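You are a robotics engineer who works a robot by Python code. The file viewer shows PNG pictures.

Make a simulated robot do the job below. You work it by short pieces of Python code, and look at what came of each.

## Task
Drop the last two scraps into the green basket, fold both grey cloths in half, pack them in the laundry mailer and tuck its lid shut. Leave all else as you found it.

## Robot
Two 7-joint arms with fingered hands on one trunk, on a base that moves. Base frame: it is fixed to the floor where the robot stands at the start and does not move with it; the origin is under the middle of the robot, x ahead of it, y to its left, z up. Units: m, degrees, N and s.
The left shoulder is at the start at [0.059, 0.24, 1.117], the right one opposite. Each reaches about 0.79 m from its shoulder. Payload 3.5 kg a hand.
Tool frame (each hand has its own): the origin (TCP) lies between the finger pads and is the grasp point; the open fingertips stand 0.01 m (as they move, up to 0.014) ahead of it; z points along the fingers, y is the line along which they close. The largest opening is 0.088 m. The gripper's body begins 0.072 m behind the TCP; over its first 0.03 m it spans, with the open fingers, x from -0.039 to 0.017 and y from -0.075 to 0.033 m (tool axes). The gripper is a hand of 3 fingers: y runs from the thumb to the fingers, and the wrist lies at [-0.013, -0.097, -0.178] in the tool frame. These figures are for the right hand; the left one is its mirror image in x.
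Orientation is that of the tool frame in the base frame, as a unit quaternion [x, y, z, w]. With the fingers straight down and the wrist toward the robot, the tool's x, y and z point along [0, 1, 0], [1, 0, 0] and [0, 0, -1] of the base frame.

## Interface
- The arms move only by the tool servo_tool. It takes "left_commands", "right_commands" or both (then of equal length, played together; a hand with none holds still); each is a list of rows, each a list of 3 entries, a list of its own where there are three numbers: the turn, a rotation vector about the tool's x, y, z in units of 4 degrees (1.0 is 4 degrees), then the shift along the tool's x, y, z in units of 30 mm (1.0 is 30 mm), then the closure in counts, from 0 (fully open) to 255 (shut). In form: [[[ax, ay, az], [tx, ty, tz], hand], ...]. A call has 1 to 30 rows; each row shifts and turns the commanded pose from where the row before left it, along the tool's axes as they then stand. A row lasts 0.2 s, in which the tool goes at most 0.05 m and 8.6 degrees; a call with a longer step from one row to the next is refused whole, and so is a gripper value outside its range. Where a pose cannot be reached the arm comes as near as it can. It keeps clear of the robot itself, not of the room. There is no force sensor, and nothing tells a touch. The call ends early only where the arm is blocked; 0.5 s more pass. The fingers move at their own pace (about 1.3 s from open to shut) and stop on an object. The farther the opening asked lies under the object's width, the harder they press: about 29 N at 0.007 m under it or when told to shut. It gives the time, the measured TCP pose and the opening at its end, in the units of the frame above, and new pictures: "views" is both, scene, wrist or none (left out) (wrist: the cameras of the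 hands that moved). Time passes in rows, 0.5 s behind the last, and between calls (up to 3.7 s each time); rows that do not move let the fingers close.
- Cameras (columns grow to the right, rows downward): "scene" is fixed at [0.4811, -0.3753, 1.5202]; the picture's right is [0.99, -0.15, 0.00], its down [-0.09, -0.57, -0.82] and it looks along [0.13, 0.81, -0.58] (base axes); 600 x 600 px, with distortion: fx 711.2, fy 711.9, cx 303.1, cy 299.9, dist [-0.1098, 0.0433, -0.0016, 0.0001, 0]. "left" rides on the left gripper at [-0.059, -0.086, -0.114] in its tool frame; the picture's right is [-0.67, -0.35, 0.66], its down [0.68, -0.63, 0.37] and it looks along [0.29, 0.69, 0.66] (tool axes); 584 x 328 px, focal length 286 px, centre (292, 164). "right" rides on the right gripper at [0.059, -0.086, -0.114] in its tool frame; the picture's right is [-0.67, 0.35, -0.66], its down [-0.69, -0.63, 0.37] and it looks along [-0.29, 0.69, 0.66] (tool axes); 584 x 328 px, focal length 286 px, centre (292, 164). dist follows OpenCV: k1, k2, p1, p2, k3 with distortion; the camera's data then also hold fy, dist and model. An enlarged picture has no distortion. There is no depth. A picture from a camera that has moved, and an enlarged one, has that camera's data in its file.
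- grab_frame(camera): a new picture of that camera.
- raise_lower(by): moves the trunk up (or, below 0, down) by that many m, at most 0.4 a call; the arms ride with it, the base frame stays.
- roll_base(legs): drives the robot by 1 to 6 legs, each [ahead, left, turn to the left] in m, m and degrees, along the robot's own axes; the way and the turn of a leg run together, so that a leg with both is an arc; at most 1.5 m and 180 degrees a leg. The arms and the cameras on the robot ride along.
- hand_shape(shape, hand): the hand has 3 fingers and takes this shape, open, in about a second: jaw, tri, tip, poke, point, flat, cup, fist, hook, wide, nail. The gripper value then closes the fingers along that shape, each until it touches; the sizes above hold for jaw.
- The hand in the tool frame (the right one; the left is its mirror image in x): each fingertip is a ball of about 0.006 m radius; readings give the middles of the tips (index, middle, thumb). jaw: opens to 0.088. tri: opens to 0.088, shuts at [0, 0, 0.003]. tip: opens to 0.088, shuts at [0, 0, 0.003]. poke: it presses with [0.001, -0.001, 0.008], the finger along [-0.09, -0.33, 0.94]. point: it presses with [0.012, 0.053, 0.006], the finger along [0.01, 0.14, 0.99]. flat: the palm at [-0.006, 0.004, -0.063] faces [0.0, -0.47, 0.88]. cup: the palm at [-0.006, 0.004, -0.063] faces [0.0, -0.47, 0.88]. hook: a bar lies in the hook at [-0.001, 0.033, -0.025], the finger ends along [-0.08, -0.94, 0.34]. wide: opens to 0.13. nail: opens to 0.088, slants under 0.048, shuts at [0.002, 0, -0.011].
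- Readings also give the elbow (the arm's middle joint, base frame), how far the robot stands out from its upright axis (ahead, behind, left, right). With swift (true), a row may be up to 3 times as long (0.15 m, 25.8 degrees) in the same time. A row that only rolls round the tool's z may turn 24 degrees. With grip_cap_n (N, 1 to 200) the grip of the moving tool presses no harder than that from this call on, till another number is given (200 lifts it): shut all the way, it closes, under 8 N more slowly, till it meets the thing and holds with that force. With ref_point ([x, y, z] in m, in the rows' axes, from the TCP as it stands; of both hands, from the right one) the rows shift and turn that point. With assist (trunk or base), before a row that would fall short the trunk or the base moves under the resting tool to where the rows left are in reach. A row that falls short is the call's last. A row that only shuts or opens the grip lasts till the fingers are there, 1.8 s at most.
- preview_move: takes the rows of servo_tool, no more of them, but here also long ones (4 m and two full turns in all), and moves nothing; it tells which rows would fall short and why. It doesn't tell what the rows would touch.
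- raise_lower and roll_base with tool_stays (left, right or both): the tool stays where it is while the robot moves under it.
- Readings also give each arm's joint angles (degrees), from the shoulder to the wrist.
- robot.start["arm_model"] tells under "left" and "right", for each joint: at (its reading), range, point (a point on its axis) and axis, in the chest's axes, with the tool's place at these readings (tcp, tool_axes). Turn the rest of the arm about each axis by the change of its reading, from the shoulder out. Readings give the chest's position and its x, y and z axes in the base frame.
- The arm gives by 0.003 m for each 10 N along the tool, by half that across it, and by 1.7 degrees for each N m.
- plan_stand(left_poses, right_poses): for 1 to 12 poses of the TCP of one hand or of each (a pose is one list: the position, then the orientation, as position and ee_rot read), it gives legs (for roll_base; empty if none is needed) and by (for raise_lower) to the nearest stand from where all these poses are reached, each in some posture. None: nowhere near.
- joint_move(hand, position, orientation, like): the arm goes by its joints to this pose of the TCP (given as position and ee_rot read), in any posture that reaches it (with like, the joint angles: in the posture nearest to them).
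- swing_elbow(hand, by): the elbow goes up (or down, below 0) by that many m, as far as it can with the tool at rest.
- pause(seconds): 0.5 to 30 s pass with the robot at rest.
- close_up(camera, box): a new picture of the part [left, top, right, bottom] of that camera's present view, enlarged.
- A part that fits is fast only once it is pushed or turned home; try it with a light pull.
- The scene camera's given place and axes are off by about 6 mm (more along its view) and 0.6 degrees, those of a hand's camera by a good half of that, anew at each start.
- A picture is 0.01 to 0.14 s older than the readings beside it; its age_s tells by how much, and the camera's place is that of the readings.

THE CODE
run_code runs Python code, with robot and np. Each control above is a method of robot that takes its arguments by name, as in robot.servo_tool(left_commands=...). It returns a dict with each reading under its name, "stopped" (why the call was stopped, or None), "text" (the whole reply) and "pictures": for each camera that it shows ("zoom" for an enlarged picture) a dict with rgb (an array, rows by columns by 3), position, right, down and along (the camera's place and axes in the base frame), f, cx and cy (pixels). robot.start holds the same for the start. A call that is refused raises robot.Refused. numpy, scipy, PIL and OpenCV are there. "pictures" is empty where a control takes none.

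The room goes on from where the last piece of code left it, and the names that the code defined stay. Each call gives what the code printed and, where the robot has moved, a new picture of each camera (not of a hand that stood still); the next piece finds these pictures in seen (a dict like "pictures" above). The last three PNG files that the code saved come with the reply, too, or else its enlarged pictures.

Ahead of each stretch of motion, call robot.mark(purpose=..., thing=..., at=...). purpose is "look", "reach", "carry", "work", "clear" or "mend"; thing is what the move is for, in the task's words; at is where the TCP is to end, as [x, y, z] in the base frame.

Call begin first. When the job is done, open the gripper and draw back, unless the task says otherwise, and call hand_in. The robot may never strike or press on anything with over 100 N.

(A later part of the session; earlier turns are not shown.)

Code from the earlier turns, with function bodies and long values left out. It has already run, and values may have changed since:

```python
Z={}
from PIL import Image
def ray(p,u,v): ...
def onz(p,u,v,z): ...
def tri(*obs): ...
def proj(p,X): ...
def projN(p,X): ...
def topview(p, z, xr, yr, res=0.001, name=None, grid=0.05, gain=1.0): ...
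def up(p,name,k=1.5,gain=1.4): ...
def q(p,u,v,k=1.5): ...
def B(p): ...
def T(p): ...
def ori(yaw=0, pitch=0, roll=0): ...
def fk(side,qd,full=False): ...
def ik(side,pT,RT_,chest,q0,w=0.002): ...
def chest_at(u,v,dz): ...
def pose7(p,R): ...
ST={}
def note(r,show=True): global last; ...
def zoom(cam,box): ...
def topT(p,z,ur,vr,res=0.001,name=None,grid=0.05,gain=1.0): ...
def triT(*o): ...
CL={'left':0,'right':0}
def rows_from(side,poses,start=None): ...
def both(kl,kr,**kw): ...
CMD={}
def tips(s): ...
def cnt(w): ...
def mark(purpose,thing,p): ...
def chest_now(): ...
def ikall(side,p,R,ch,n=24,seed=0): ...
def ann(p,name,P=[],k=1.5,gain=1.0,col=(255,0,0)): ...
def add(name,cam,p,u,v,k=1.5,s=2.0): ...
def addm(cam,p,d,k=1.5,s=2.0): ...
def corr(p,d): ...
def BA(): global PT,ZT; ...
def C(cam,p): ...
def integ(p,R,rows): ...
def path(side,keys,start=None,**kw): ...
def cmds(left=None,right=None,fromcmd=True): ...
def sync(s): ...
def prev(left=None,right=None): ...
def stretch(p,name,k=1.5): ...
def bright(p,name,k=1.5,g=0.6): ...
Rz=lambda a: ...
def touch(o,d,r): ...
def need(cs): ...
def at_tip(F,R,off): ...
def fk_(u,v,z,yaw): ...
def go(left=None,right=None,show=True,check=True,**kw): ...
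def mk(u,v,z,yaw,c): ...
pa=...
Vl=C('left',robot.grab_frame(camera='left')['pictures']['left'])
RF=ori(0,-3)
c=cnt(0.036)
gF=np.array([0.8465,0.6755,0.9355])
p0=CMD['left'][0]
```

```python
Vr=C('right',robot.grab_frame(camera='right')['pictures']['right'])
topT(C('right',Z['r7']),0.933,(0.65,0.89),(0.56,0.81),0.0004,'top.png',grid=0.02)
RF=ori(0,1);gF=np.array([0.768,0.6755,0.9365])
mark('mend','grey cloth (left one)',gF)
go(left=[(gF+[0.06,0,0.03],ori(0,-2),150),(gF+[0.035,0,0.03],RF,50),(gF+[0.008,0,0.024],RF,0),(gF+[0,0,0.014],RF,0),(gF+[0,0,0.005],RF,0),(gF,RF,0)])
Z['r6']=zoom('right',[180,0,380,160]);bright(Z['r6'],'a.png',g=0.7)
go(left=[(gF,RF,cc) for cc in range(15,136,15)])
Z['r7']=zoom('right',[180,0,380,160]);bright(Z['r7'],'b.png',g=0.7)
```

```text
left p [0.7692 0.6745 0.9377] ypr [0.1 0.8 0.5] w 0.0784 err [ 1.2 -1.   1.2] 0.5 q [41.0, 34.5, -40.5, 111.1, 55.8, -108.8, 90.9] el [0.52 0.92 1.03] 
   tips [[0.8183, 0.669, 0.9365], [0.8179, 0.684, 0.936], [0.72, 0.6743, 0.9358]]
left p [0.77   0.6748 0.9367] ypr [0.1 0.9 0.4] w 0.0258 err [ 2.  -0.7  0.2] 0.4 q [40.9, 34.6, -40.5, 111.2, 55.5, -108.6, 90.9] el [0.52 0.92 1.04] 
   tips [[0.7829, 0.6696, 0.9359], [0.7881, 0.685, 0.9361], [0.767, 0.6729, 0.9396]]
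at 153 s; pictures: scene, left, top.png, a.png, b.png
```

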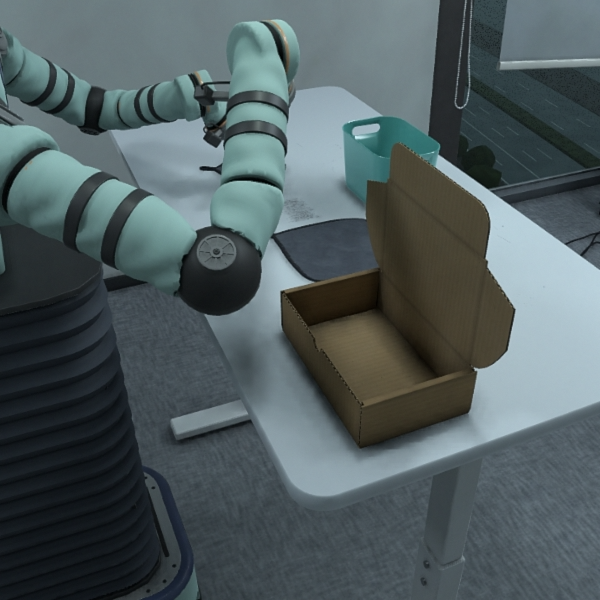

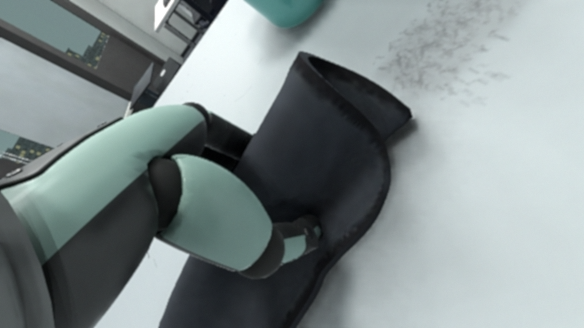

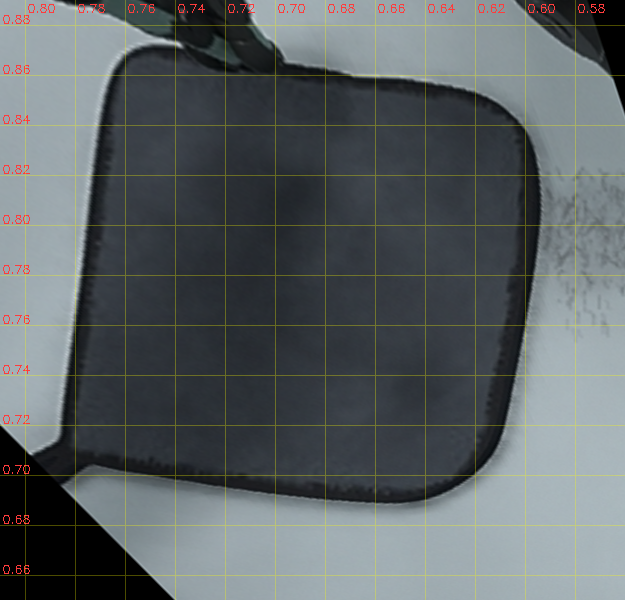

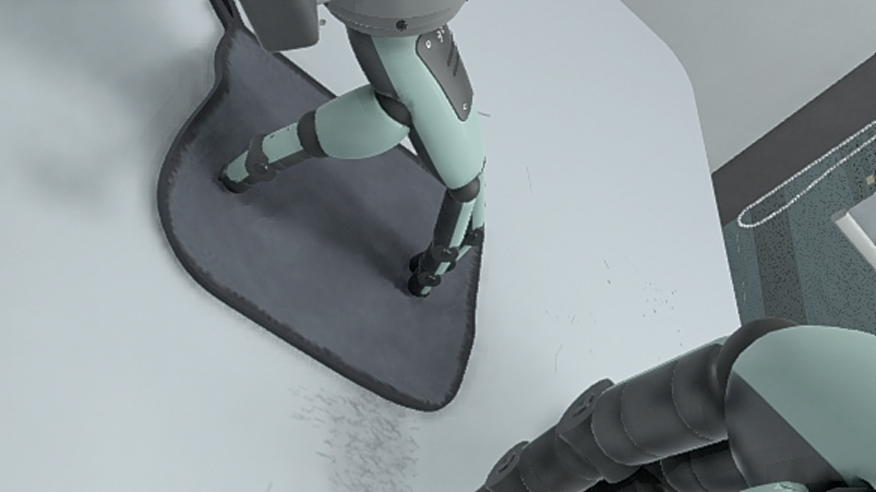

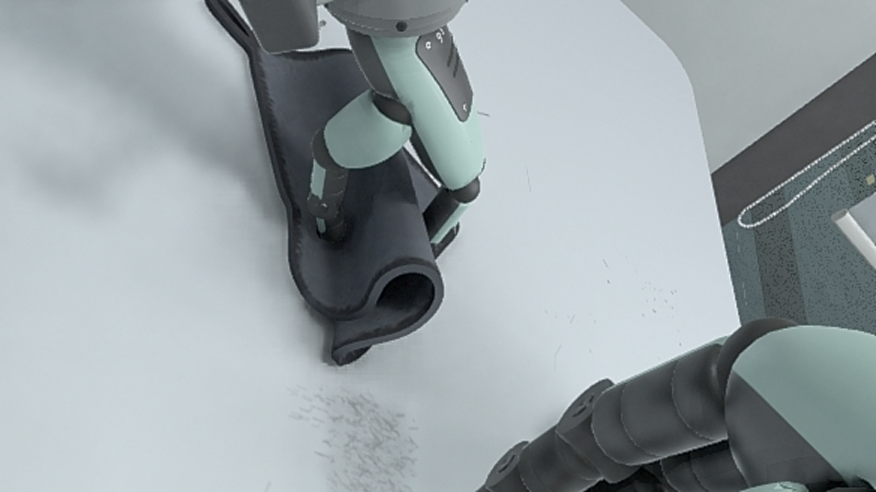

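```python
mark('work','grey cloth (left one): fold',gF+[0,0,0.06])
go(left=[(gF,RF,255),(gF+[0,0,0.01],RF,255),(gF+[0,0,0.03],RF,255),(gF+[0,0,0.05],RF,255),(gF+[0,0,0.062],RF,255)])
Z['r7']=zoom('right',[160,0,360,160]);bright(Z['r7'],'b.png',g=0.7)
Z['l7']=robot.grab_frame(camera='left')['pictures']['left'];bright(Z['l7'],'a.png',g=0.6)
```

```text
left p [0.7686 0.6746 0.9971] ypr [0.1 0.8 0.5] w 0.0091 err [ 0.6 -0.9 -1.4] 0.5 q [46.0, 34.8, -35.8, 115.0, 67.9, -121.5, 96.7] el [0.54 0.91 1.06] 
   tips [[0.7788, 0.6695, 0.9955], [0.7776, 0.6833, 0.9956], [0.7658, 0.6727, 0.997]]
at 156 s; pictures: scene, left, b.png, a.png
```

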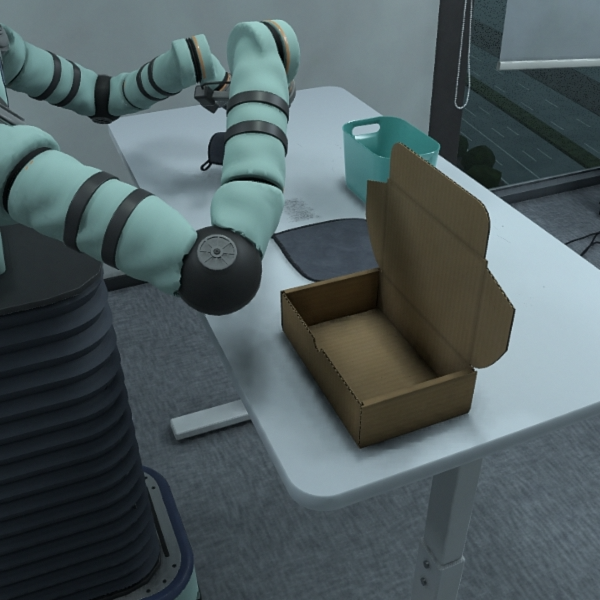

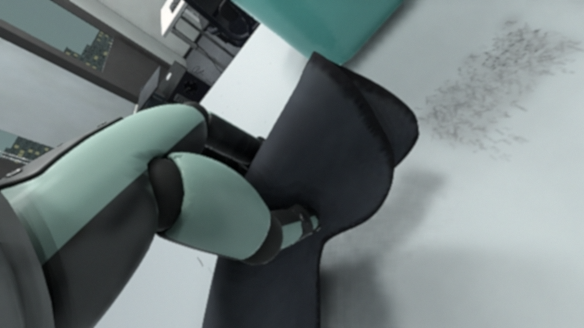

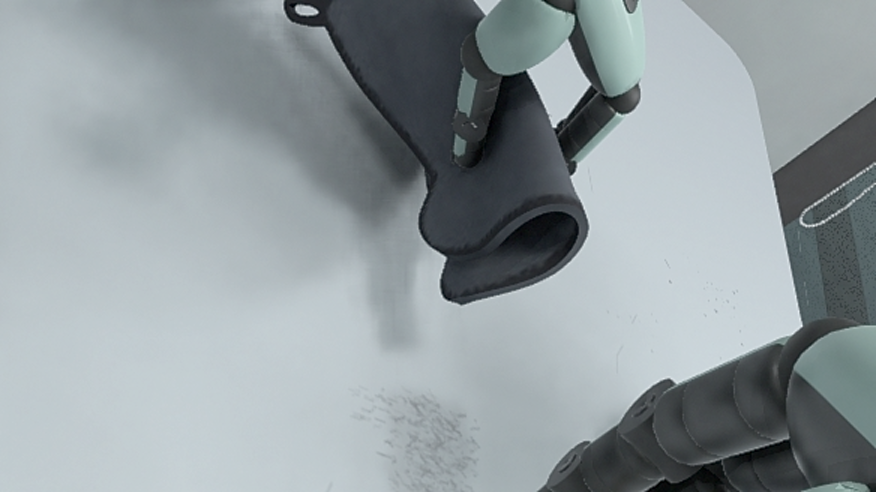

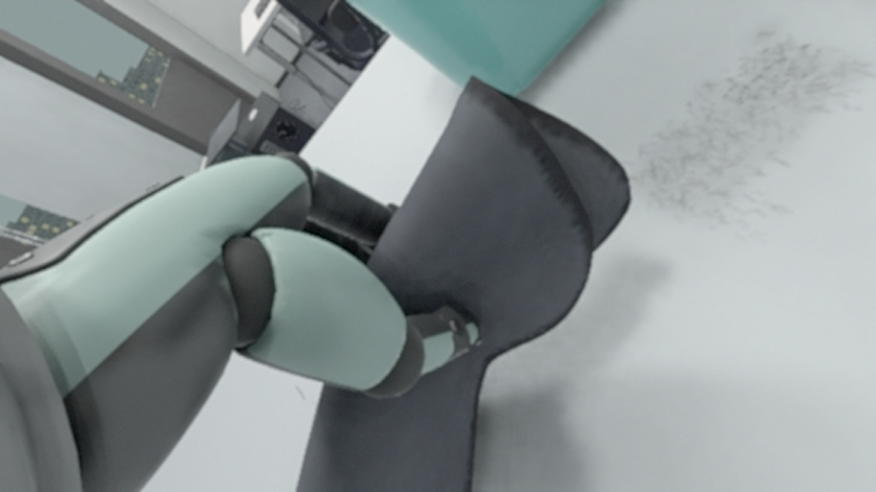

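```python
Z['r8']=zoom('right',[190,0,330,110]);Z['s8']=zoom('scene',[185,100,265,180])
R8,S8,L8=C('right',Z['r8']),C('scene',Z['s8']),C('left',Z['l7'])
G=[(0.772,v,z) for v in np.arange(0.59,0.79,0.02) for z in (0.935,0.955,0.975,0.995,1.015,1.035)]
def ann2(p,name,P,k=1.5,g=0.6):
    pp=dict(p);pp['rgb']=((p['rgb']/255.)**g*255).astype(np.uint8);return ann(pp,name,P,k)
ann2(R8,'a.png',G);ann2(L8,'b.png',G);ann2(S8,'c.png',G);
R7=C('right',Z['r7'])
print('far right corner',triT(q(R7,452,300),q(L8,630,190)),'near right corner',triT(q(R7,428,243),q(L8,588,280)),'crease right',triT(q(R7,584,214),q(L8,473,78)))
```

```text
far right corner (array([0.7701, 0.603 , 0.9834]), [0.0002, 0.0002]) near right corner (array([0.7599, 0.6318, 0.978 ]), [0.0007, 0.0007]) crease right (array([0.786 , 0.6127, 1.0444]), [0.0006, 0.0006])
at 157 s; pictures: a.png, b.png, c.png
```

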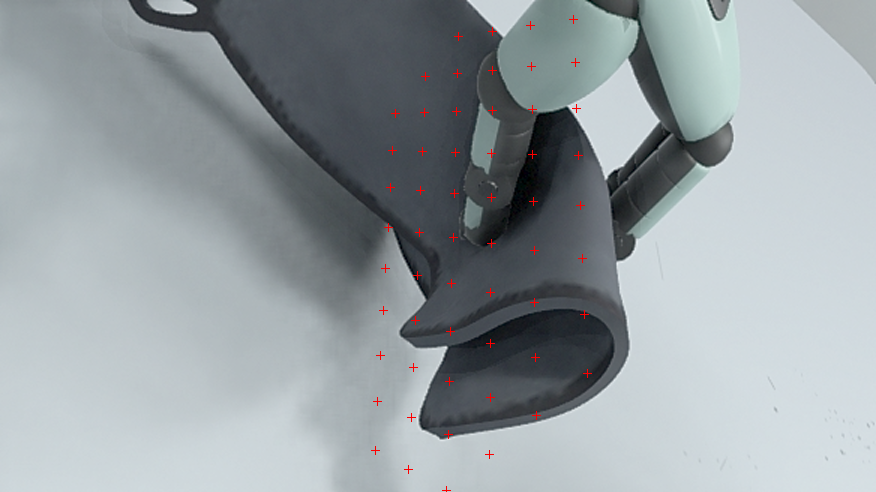

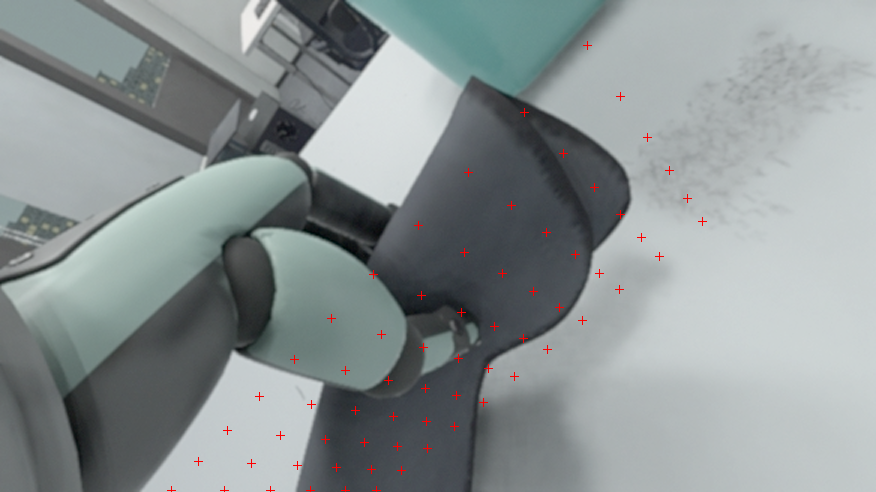

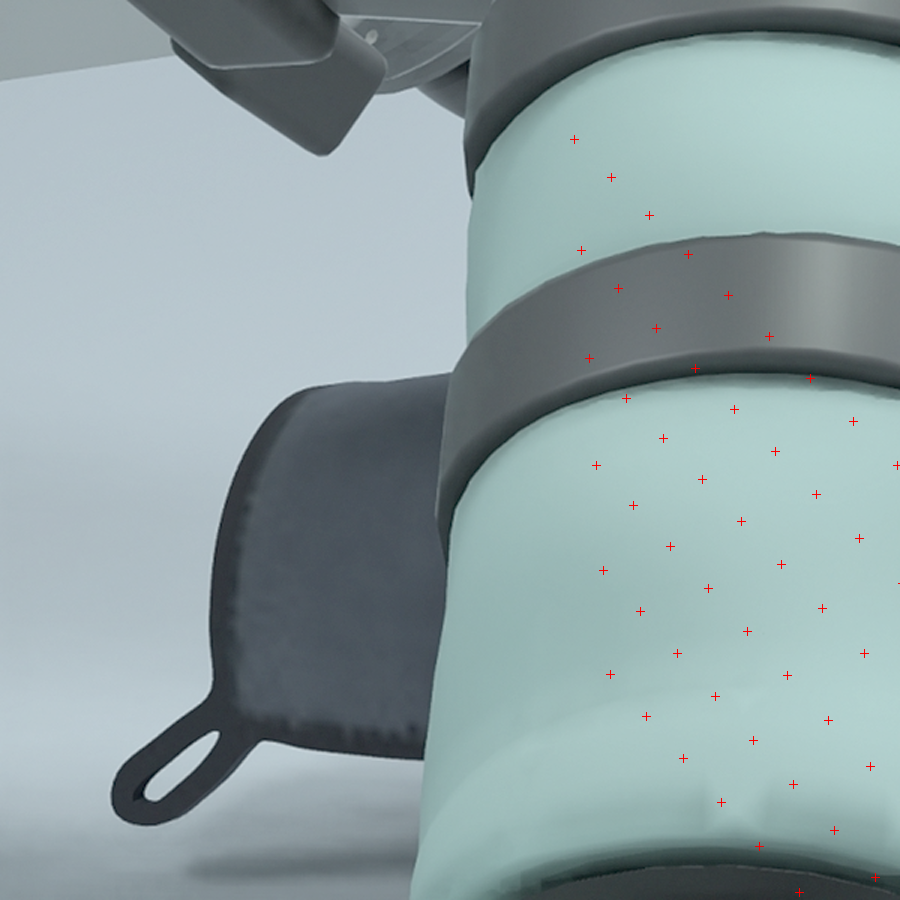

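```python
print('loop corner',triT(q(R8,212,18),q(S8,228,715)),'loop tip',triT(q(R8,133,8),q(S8,125,812)))
Rf=robot.grab_frame(camera='right')['pictures']['right'];Rf=C('right',Rf)
print('crease left (scene) by z',[T(onz(*q(S8,305,388),z)).round(3) for z in (1.0,1.02,1.04)])
print('near corner',triT(q(R8,403,335),q(L8,565,308)),'far corner',triT(q(R8,428,425),q(L8,630,195)),'edge mid',triT(q(R8,415,245),q(L8,484,365)))
ann2(Rf,'a.png',[],k=1.6);
```

```text
loop corner (array([0.6869, 0.7286, 0.9677]), [0.0021, 0.0021]) loop tip (array([0.6699, 0.7398, 0.9481]), [0.002, 0.002])
crease left (scene) by z [array([0.719, 0.786, 1.   ]), array([0.706, 0.737, 1.02 ]), array([0.692, 0.688, 1.04 ])]
near corner (array([0.7605, 0.6453, 0.9692]), [0.0012, 0.0012]) far corner (array([0.7648, 0.6042, 0.9827]), [0.0039, 0.0039]) edge mid (array([0.7626, 0.6827, 0.9712]), [0.0017, 0.0017])
at 157 s; pictures: a.png
```

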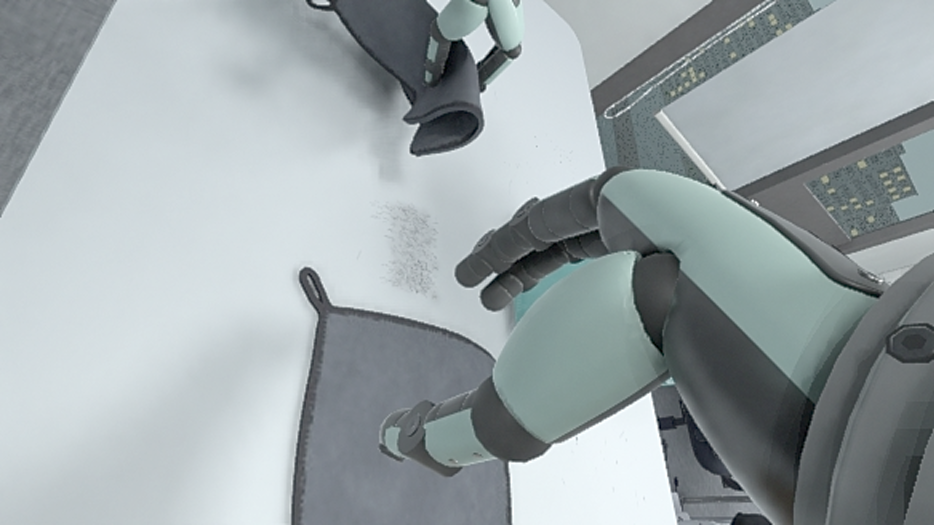

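```python
ch=chest_now()
def elbows(side,ps):
    qq=np.array(ST[side]['q']);out=[]
    for p,R,c in ps:
        qq,e,a=ik(side,p,R,chest_now(),qq);out.append(chest_now()[0]+chest_now()[1]@fk(side,qq,True)[2][3])
    return np.array(out)
pa=path('left',[((0.835,0.6755,0.982),ori(0,18),255),((0.838,0.6755,0.956),ori(0,32),255),((0.808,0.6755,0.9455),ori(0,38),255)],v=0.022,w=6)
print(len(pa),elbows('left',pa)[-1])
mark('work','grey cloth (left one): fold',pa[-1][0])
go(left=pa)
Z['r7']=zoom('right',[180,0,380,160]);bright(Z['r7'],'b.png',g=0.7)
```

```text
9 [0.477  0.9359 1.0145]
left p [0.8099 0.6778 0.9436] ypr [-0.  37.7  0.1] w 0.0046 err [ 1.9  2.3 -1.9] 0.3 q [31.9, 36.8, -50.4, 112.0, -2.7, -78.5, 97.1] el [0.48 0.94 1.01] 
   tips [[0.8187, 0.6701, 0.9462], [0.8175, 0.6875, 0.9462], [0.809, 0.6766, 0.9429]]
at 159 s; pictures: scene, left, b.png
```

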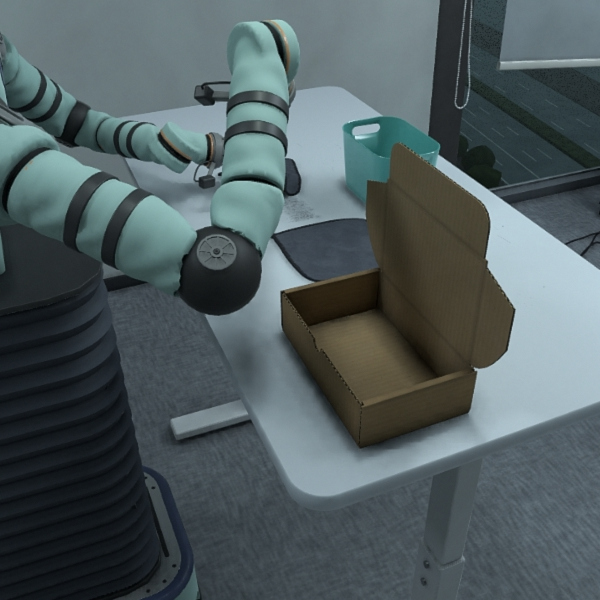

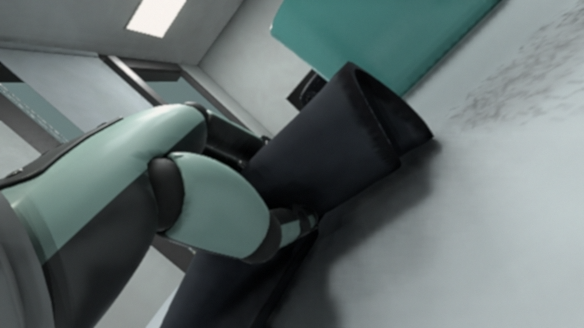

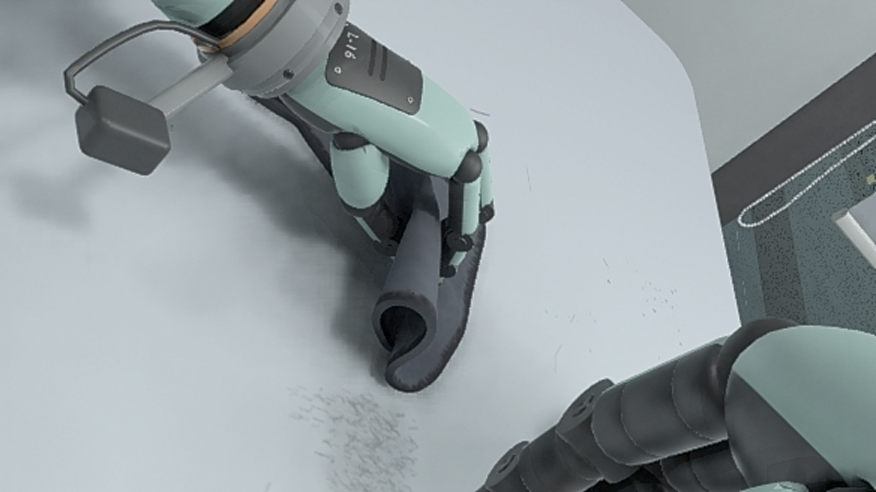

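```python
R=ori(0,38);c=cnt(0.045)
mark('clear','grey cloth (left one)',(0.70,0.6755,1.02))
pa=[(np.array([0.80,0.6755,0.949]),R,215),(np.array([0.793,0.6755,0.954]),R,170),(np.array([0.783,0.6755,0.958]),R,c),(np.array([0.765,0.6755,0.960]),R,c)]
go(left=pa)
Z['r6']=zoom('right',[180,0,380,160]);bright(Z['r6'],'a.png',g=0.7)
```

```text
left p [0.7659 0.6768 0.9603] ypr [-0.  37.7  0.1] w 0.0435 err [0.9 1.3 0.3] 0.3 q [27.3, 37.6, -49.7, 122.1, -1.6, -85.9, 96.2] el [0.45 0.94 1.  ] 
   tips [[0.79, 0.6723, 0.9755], [0.7896, 0.6862, 0.9744], [0.744, 0.6763, 0.9411]]
at 160 s; pictures: scene, left, a.png
```

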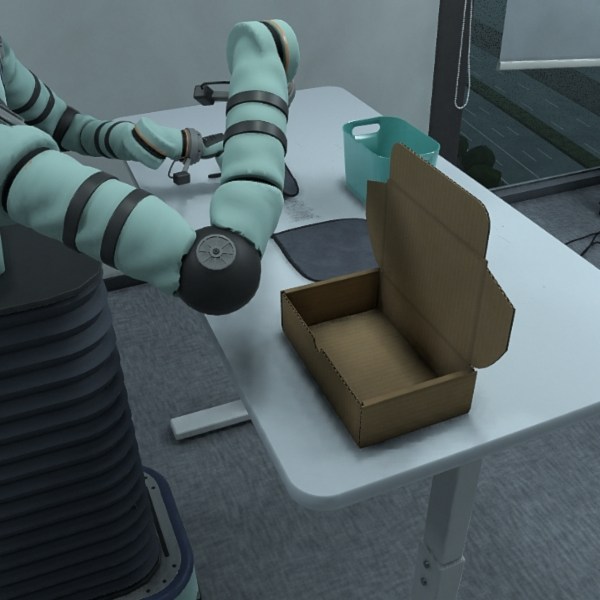

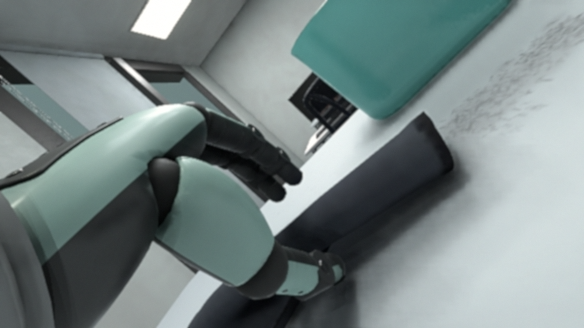

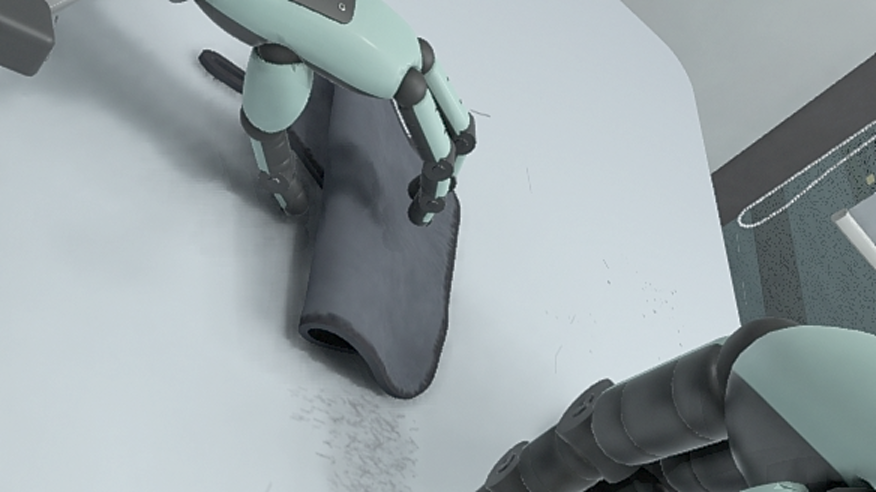

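```python
c=cnt(0.07)
mark('mend','grey cloth (left one)',(0.765,0.68,1.005))
go(left=path('left',[((0.755,0.677,0.985),ori(0,28),c),((0.765,0.68,1.005),ori(0,2),c)],v=0.03,w=8))
Z['r6']=zoom('right',[190,0,370,150]);bright(Z['r6'],'a.png',g=0.7)
Vl=robot.grab_frame(camera='left')['pictures']['left']
a=topT(C('left',Vl),0.936,(0.66,0.89),(0.57,0.82),0.0005,grid=0.02,gain=1.3);b=topT(C('right',Z['r6']),0.936,(0.66,0.89),(0.57,0.82),0.0005,grid=0.02,gain=1.2)
Image.fromarray(np.hstack([a,b])).save('b.png')
```

```text
left p [0.7668 0.6795 1.0036] ypr [-0.1  1.9  0.2] w 0.0689 err [ 1.8 -0.5 -1.4] 0.2 q [39.3, 25.0, -25.0, 116.5, 63.1, -128.9, 88.7] el [0.52 0.88 1.01] 
   tips [[0.808, 0.6744, 1.0022], [0.8076, 0.6896, 1.0016], [0.7254, 0.6796, 1.0]]
at 162 s; pictures: scene, left, a.png, b.png
```

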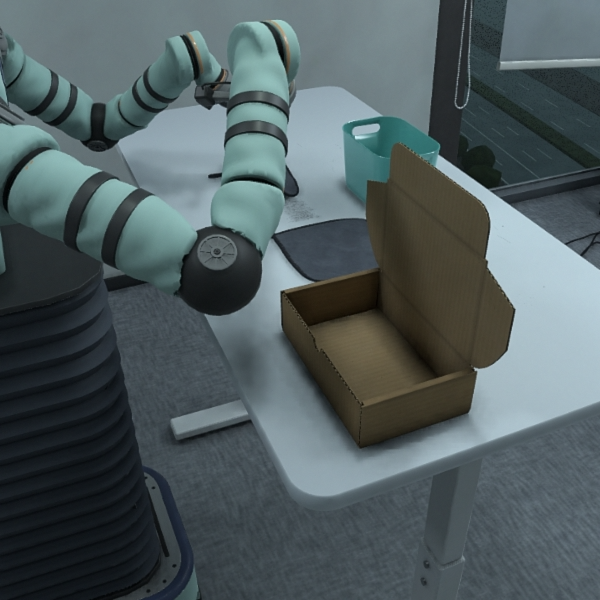

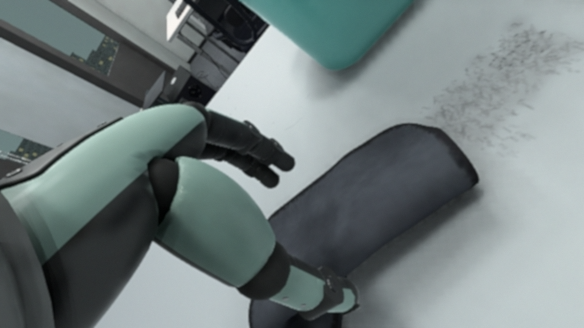

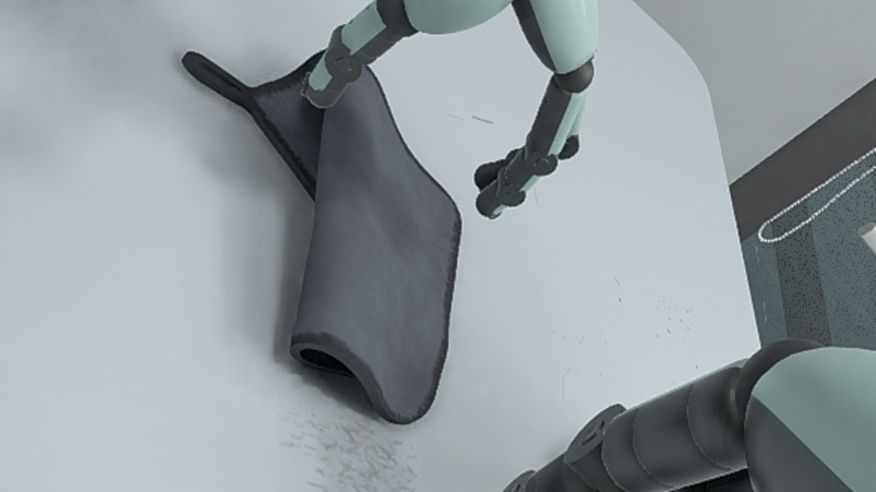

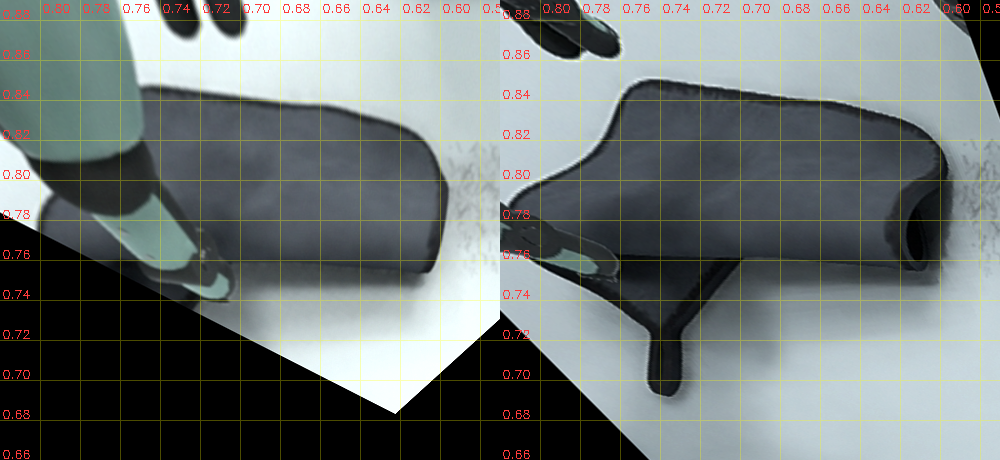

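```python
def wid(c): return 0.088*(1-c/255)
def scoop(side,F,yaw,z,w0,pitch=-2,steps=(0.75,0.5,0.25)):
    # fingers stay at F (u,v) while the hand shuts from opening w0
    R=ori(yaw,pitch);y=np.array([np.cos(np.radians(yaw)),np.sin(np.radians(yaw)),0])
    out=[]
    for w in [w0]+[w0*s for s in steps]+[0.0]:
        out.append((np.array([F[0],F[1],z])-y*(max(w,0.004)/2+0.006),R,cnt(w)))
    return out
sc=scoop('left',(0.796,0.667),-3,0.9405,0.046,pitch=1)
p0,R,c=sc[0]
mark('mend','grey cloth (left one)',sc[-1][0])
go(left=[(p0+[0,0.008,0.04],R,c),(p0+[0,0.002,0.018],R,c),(p0+[0,0,0.005],R,c),sc[0]])
Z['r6']=zoom('right',[190,0,370,150]);bright(Z['r6'],'a.png',g=0.7)
go(left=sc[1:]+[sc[-1]],grip_cap_n=9)
Z['r7']=zoom('right',[190,0,370,150]);bright(Z['r7'],'b.png',g=0.7)
```

```text
left p [0.7689 0.669  0.9414] ypr [-2.8  0.9  0.2] w 0.0412 err [1.9 0.5 0.9] 0.3 q [35.0, 25.9, -31.0, 111.2, 51.7, -111.9, 79.6] el [0.5  0.89 1.01] 
   tips [[0.795, 0.663, 0.9386], [0.7972, 0.6767, 0.9385], [0.7441, 0.6699, 0.9381]]
left p [0.7885 0.6687 0.9403] ypr [-3.   0.8  0.2] w 0.0135 err [ 0.5  1.3 -0.2] 0.3 q [37.6, 25.5, -30.8, 106.3, 51.2, -108.6, 77.1] el [0.51 0.88 1.01] 
   tips [[0.7971, 0.6647, 0.9382], [0.7985, 0.6761, 0.9383], [0.7804, 0.6694, 0.9386]]
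at 165 s; pictures: scene, left, a.png, b.png
```

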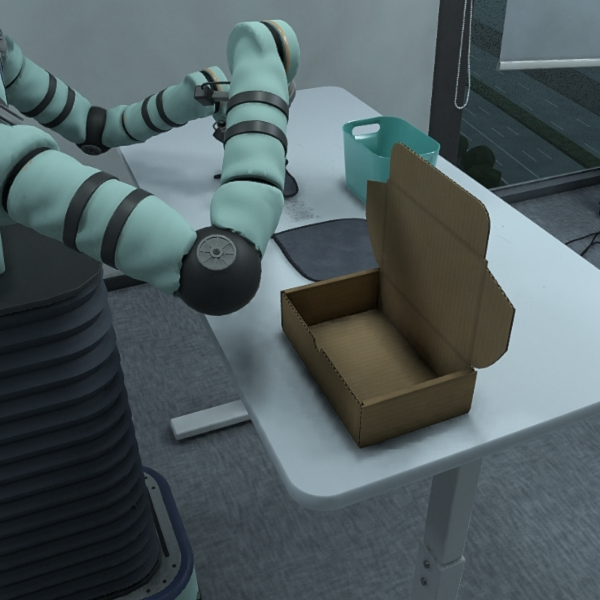

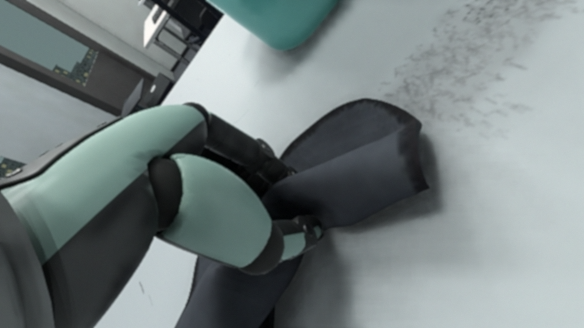

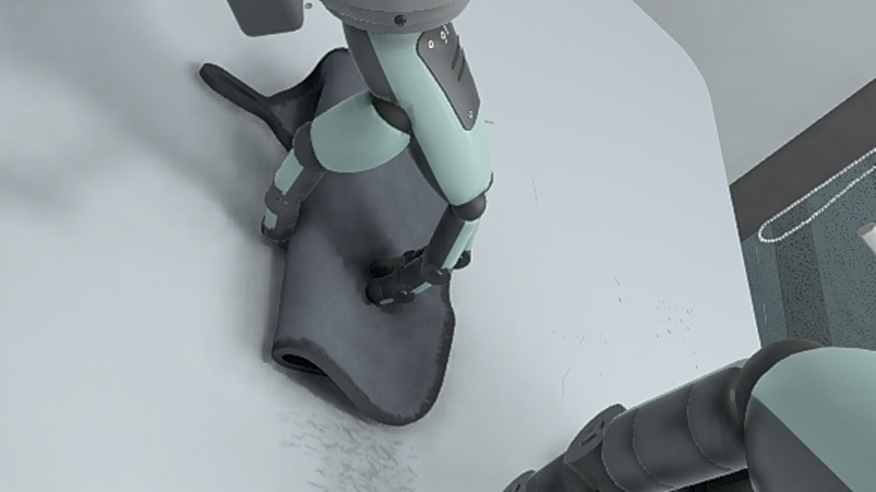

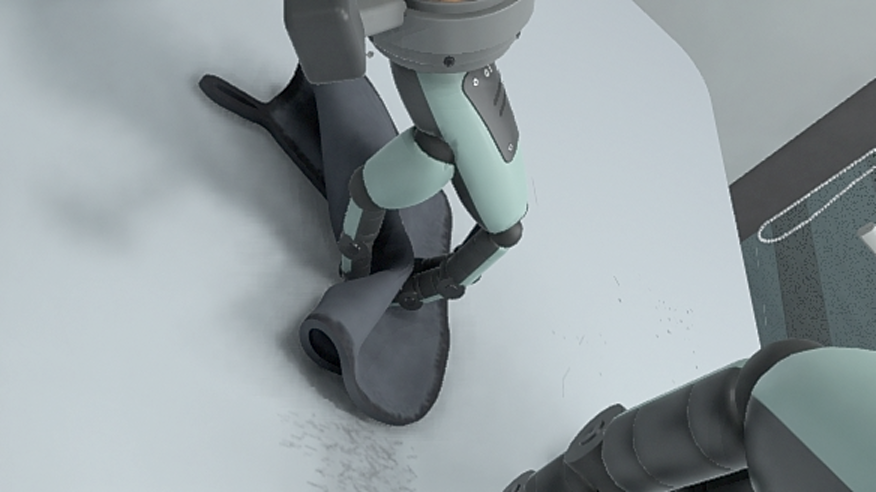

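```python
print(CMD, CL)
r=robot.grab_frame(camera='right'); 
from PIL import Image
Image.fromarray(r['pictures']['right']['rgb']).resize((1168,656)).save('a.png')
r=robot.grab_frame(camera='left'); 
Image.fromarray(r['pictures']['left']['rgb']).resize((1168,656)).save('b.png')
r=robot.grab_frame(camera='scene'); 
Image.fromarray(r['pictures']['scene']['rgb']).resize((900,900)).save('c.png')
```

```text
{'left': (array([0.788 , 0.6674, 0.9405]), array([[ 0.0523,  0.9985,  0.0174],
       [ 0.9986, -0.0523, -0.0009],
       [ 0.    ,  0.0175, -0.9998]])), 'right': (array([0.7 , 0.41, 1.1 ]), array([[-0.866,  0.5  ,  0.   ],
       [ 0.5  ,  0.866,  0.   ],
       [ 0.   ,  0.   , -1.   ]]))} {'left': 255.0, 'right': 100.0}
at 165 s; pictures: a.png, b.png, c.png
```

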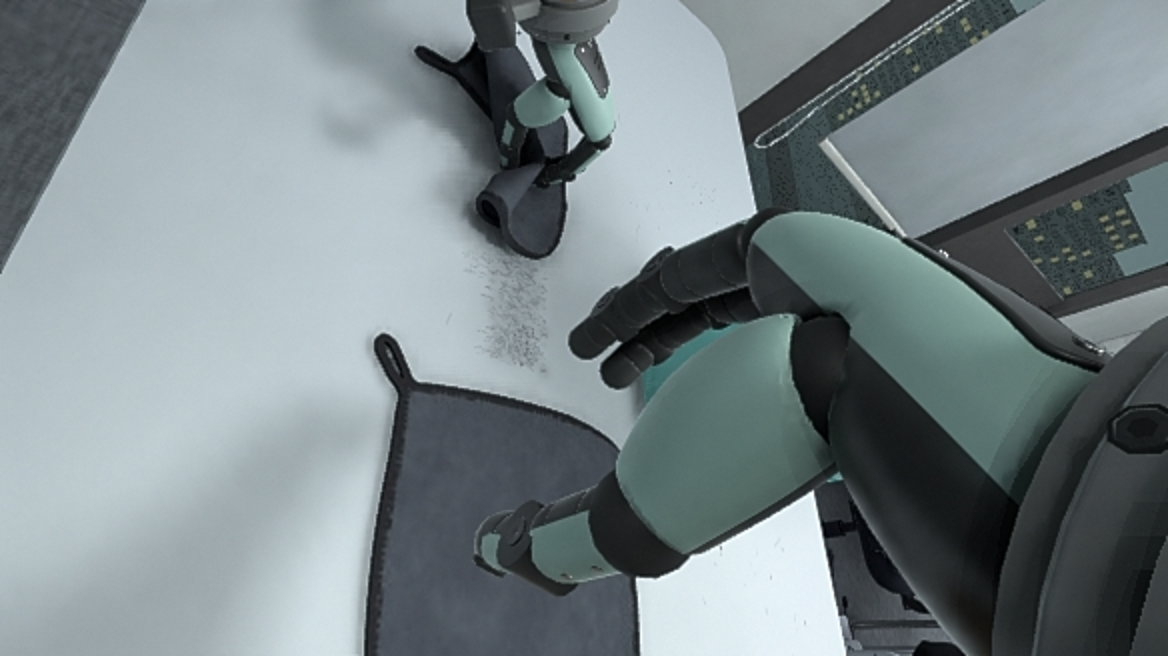

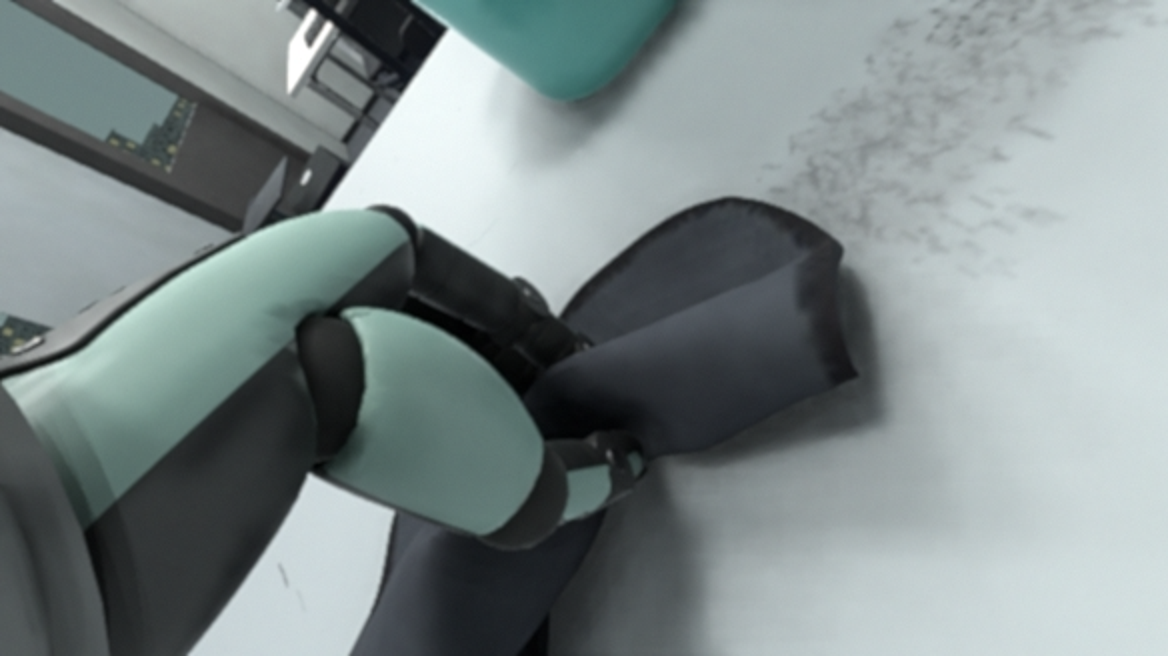

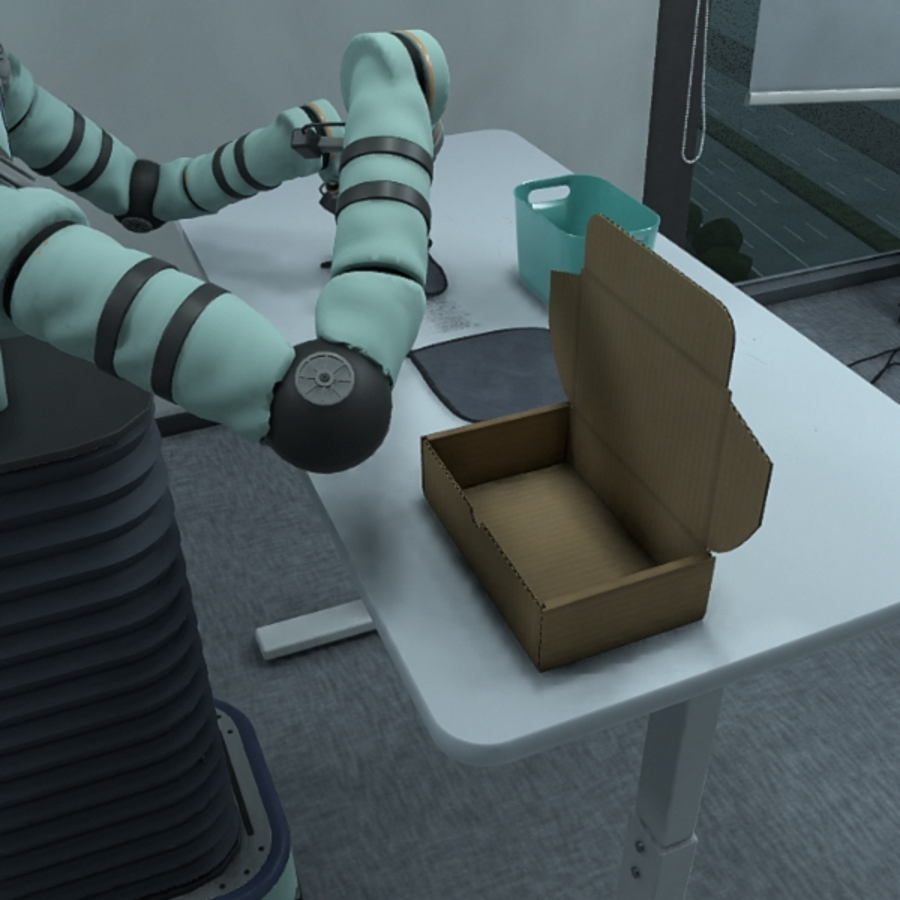

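```python
mark('mend','grey cloth',(0.845,0.668,1.015))
P=path('left',[((0.79,0.668,0.99),ori(-2,5),255),((0.815,0.668,1.015),ori(0,22),255),((0.845,0.668,1.015),ori(0,38),255)],v=0.025,w=6)
r=go(left=P,views='both')
z=zoom('right',[170,0,370,150]);bright(z,'a.png',g=1.6)
z=zoom('left',[100,50,500,328]);bright(z,'b.png',g=1.6)
```

```text
left p [0.8455 0.6683 1.0136] ypr [-0.3 37.8  0.4] w 0.006 err [ 0.5  0.3 -1.4] 0.5 q [37.3, 31.7, -40.1, 111.3, 8.0, -81.3, 84.2] el [0.5  0.91 1.02] 
   tips [[0.8521, 0.6625, 1.0159], [0.8526, 0.6773, 1.0154], [0.8409, 0.6671, 1.0083]]
at 168 s; pictures: scene, left, a.png, b.png
```

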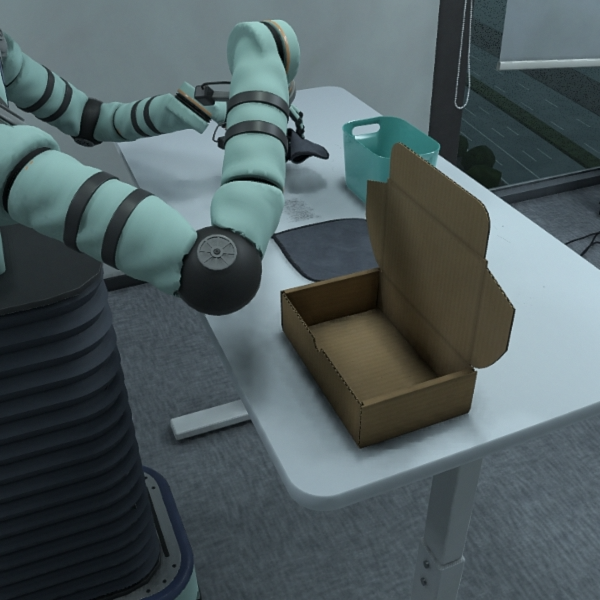

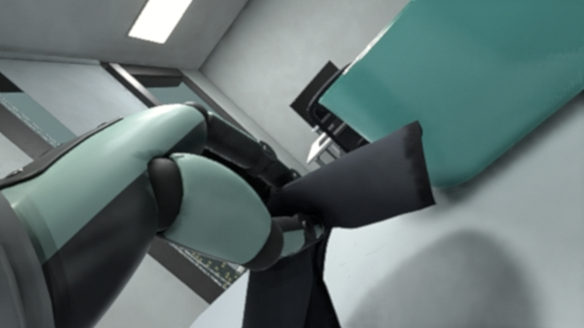

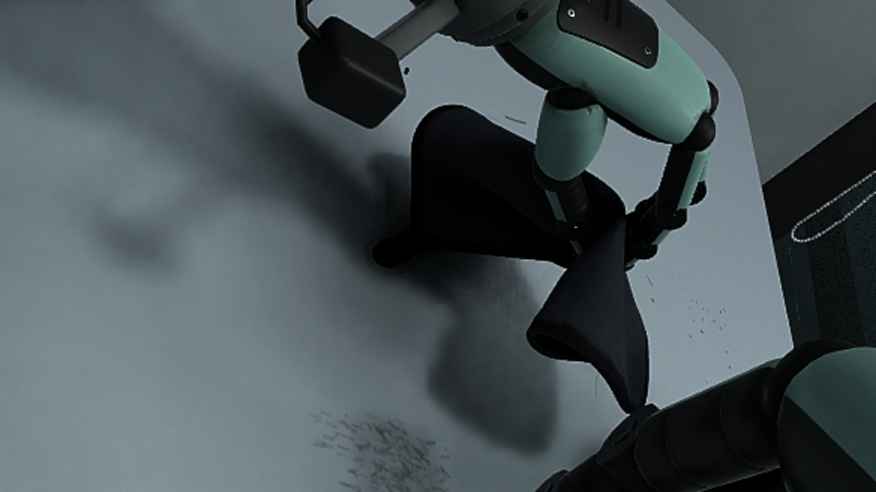

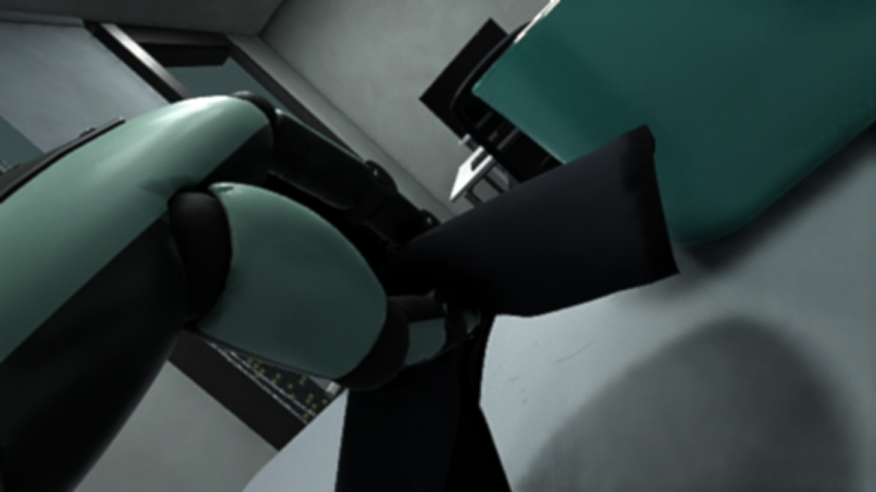

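```python
z=zoom('right',[220,0,340,120]);bright(z,'a.png',g=0.5)
z=zoom('left',[100,50,500,328]);bright(z,'b.png',g=0.5)
z=zoom('scene',[240,90,360,210]);bright(z,'c.png',g=0.5)
```

```text
at 168 s; pictures: a.png, b.png, c.png
```

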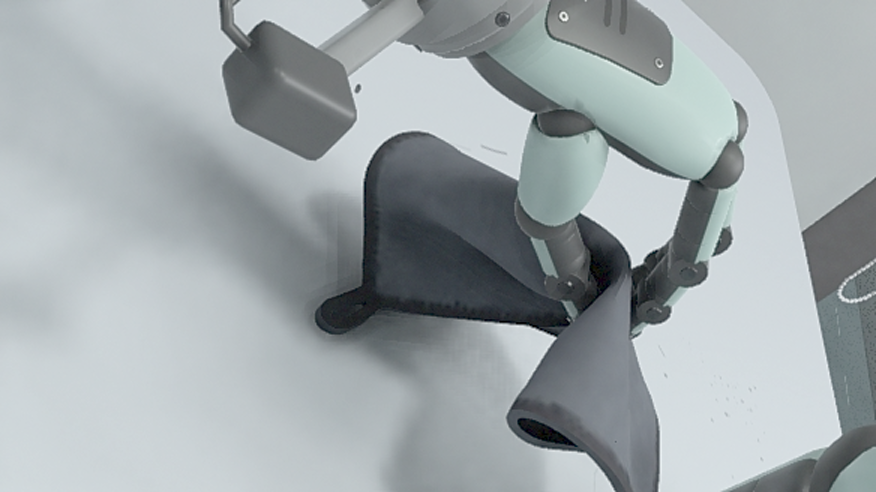

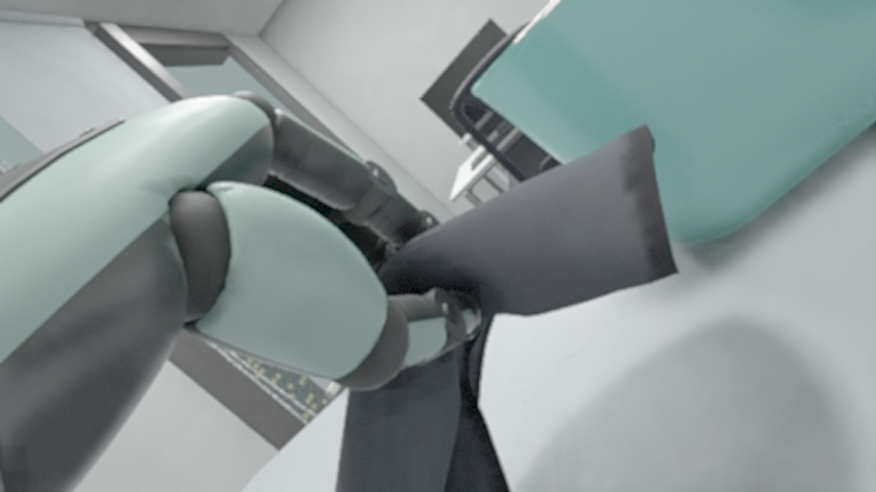

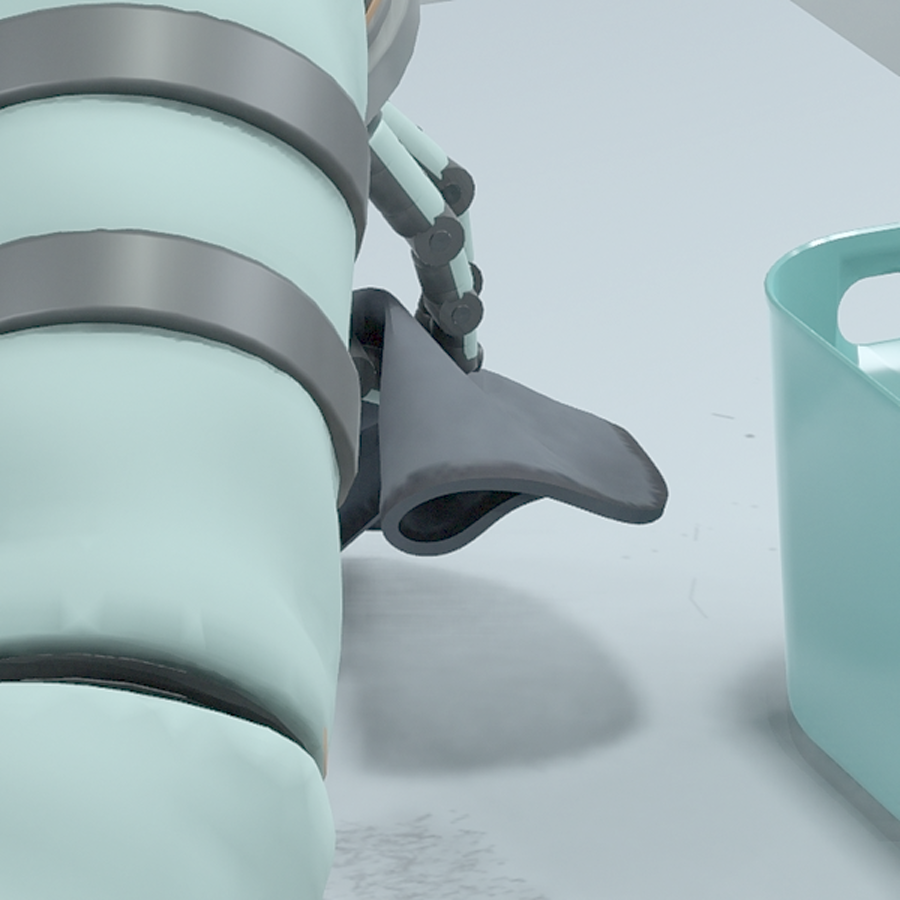

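```python
z=zoom('right',[220,0,340,120]);pz=C('right',z);print(z['rgb'].shape)
def rayT(p,u,v,k=1.5):
    u/=k;v/=k
    d=np.array(p['along'])+np.array(p['right'])*(u-p['cx'])/p['f']+np.array(p['down'])*(v-p['cy'])/p['f']
    return T(p['position']),T(d)/np.linalg.norm(d)
pin=np.array([0.846,0.668,1.012])
for nm,(u,v),d in [('loopcorner',(375,298),0.105),('creasecorner',(395,140),0.105),('looptip',(320,320),0.13),('pinch',(600,325),0.0),('rightcrease',(515,420),0.078)]:
    o,e=rayT(pz,u,v);t0=(pin-o)@e;h=np.linalg.norm(o+e*t0-pin)
    s=np.sqrt(max(d*d-h*h,0));print(nm,round(h,3),(o+e*(t0-s)).round(3),(o+e*(t0+s)).round(3))
```

```text
(328, 584, 3)
loopcorner 0.079 [0.754 0.618 1.005] [0.81  0.715 0.925]
creasecorner 0.088 [0.743 0.654 1.028] [0.785 0.743 0.972]
looptip 0.099 [0.736 0.599 1.004] [0.801 0.716 0.9  ]
pinch 0.007 [0.849 0.663 1.008] [0.849 0.663 1.008]
rightcrease 0.05 [0.808 0.6   1.006] [0.872 0.676 0.939]
at 168 s; pictures: 327_zoom.png
```

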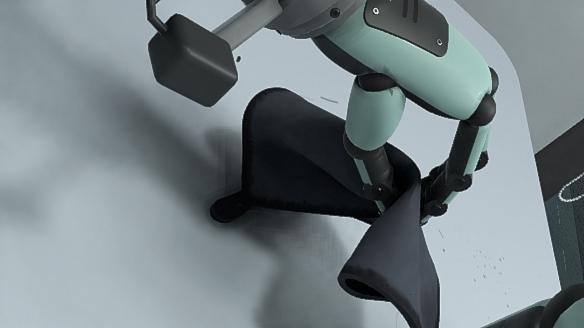

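```python
z=zoom('right',[170,0,370,150]);pz=C('right',z)
topT(pz,0.929,(0.68,0.95),(0.55,0.85),0.0004,'a.png',0.02,1.2)
p2=C('left',robot.grab_frame(camera='left')['pictures']['left'])
bright(p2,'b.png',k=2,g=0.45)
```

```text
at 168 s; pictures: a.png, b.png
```

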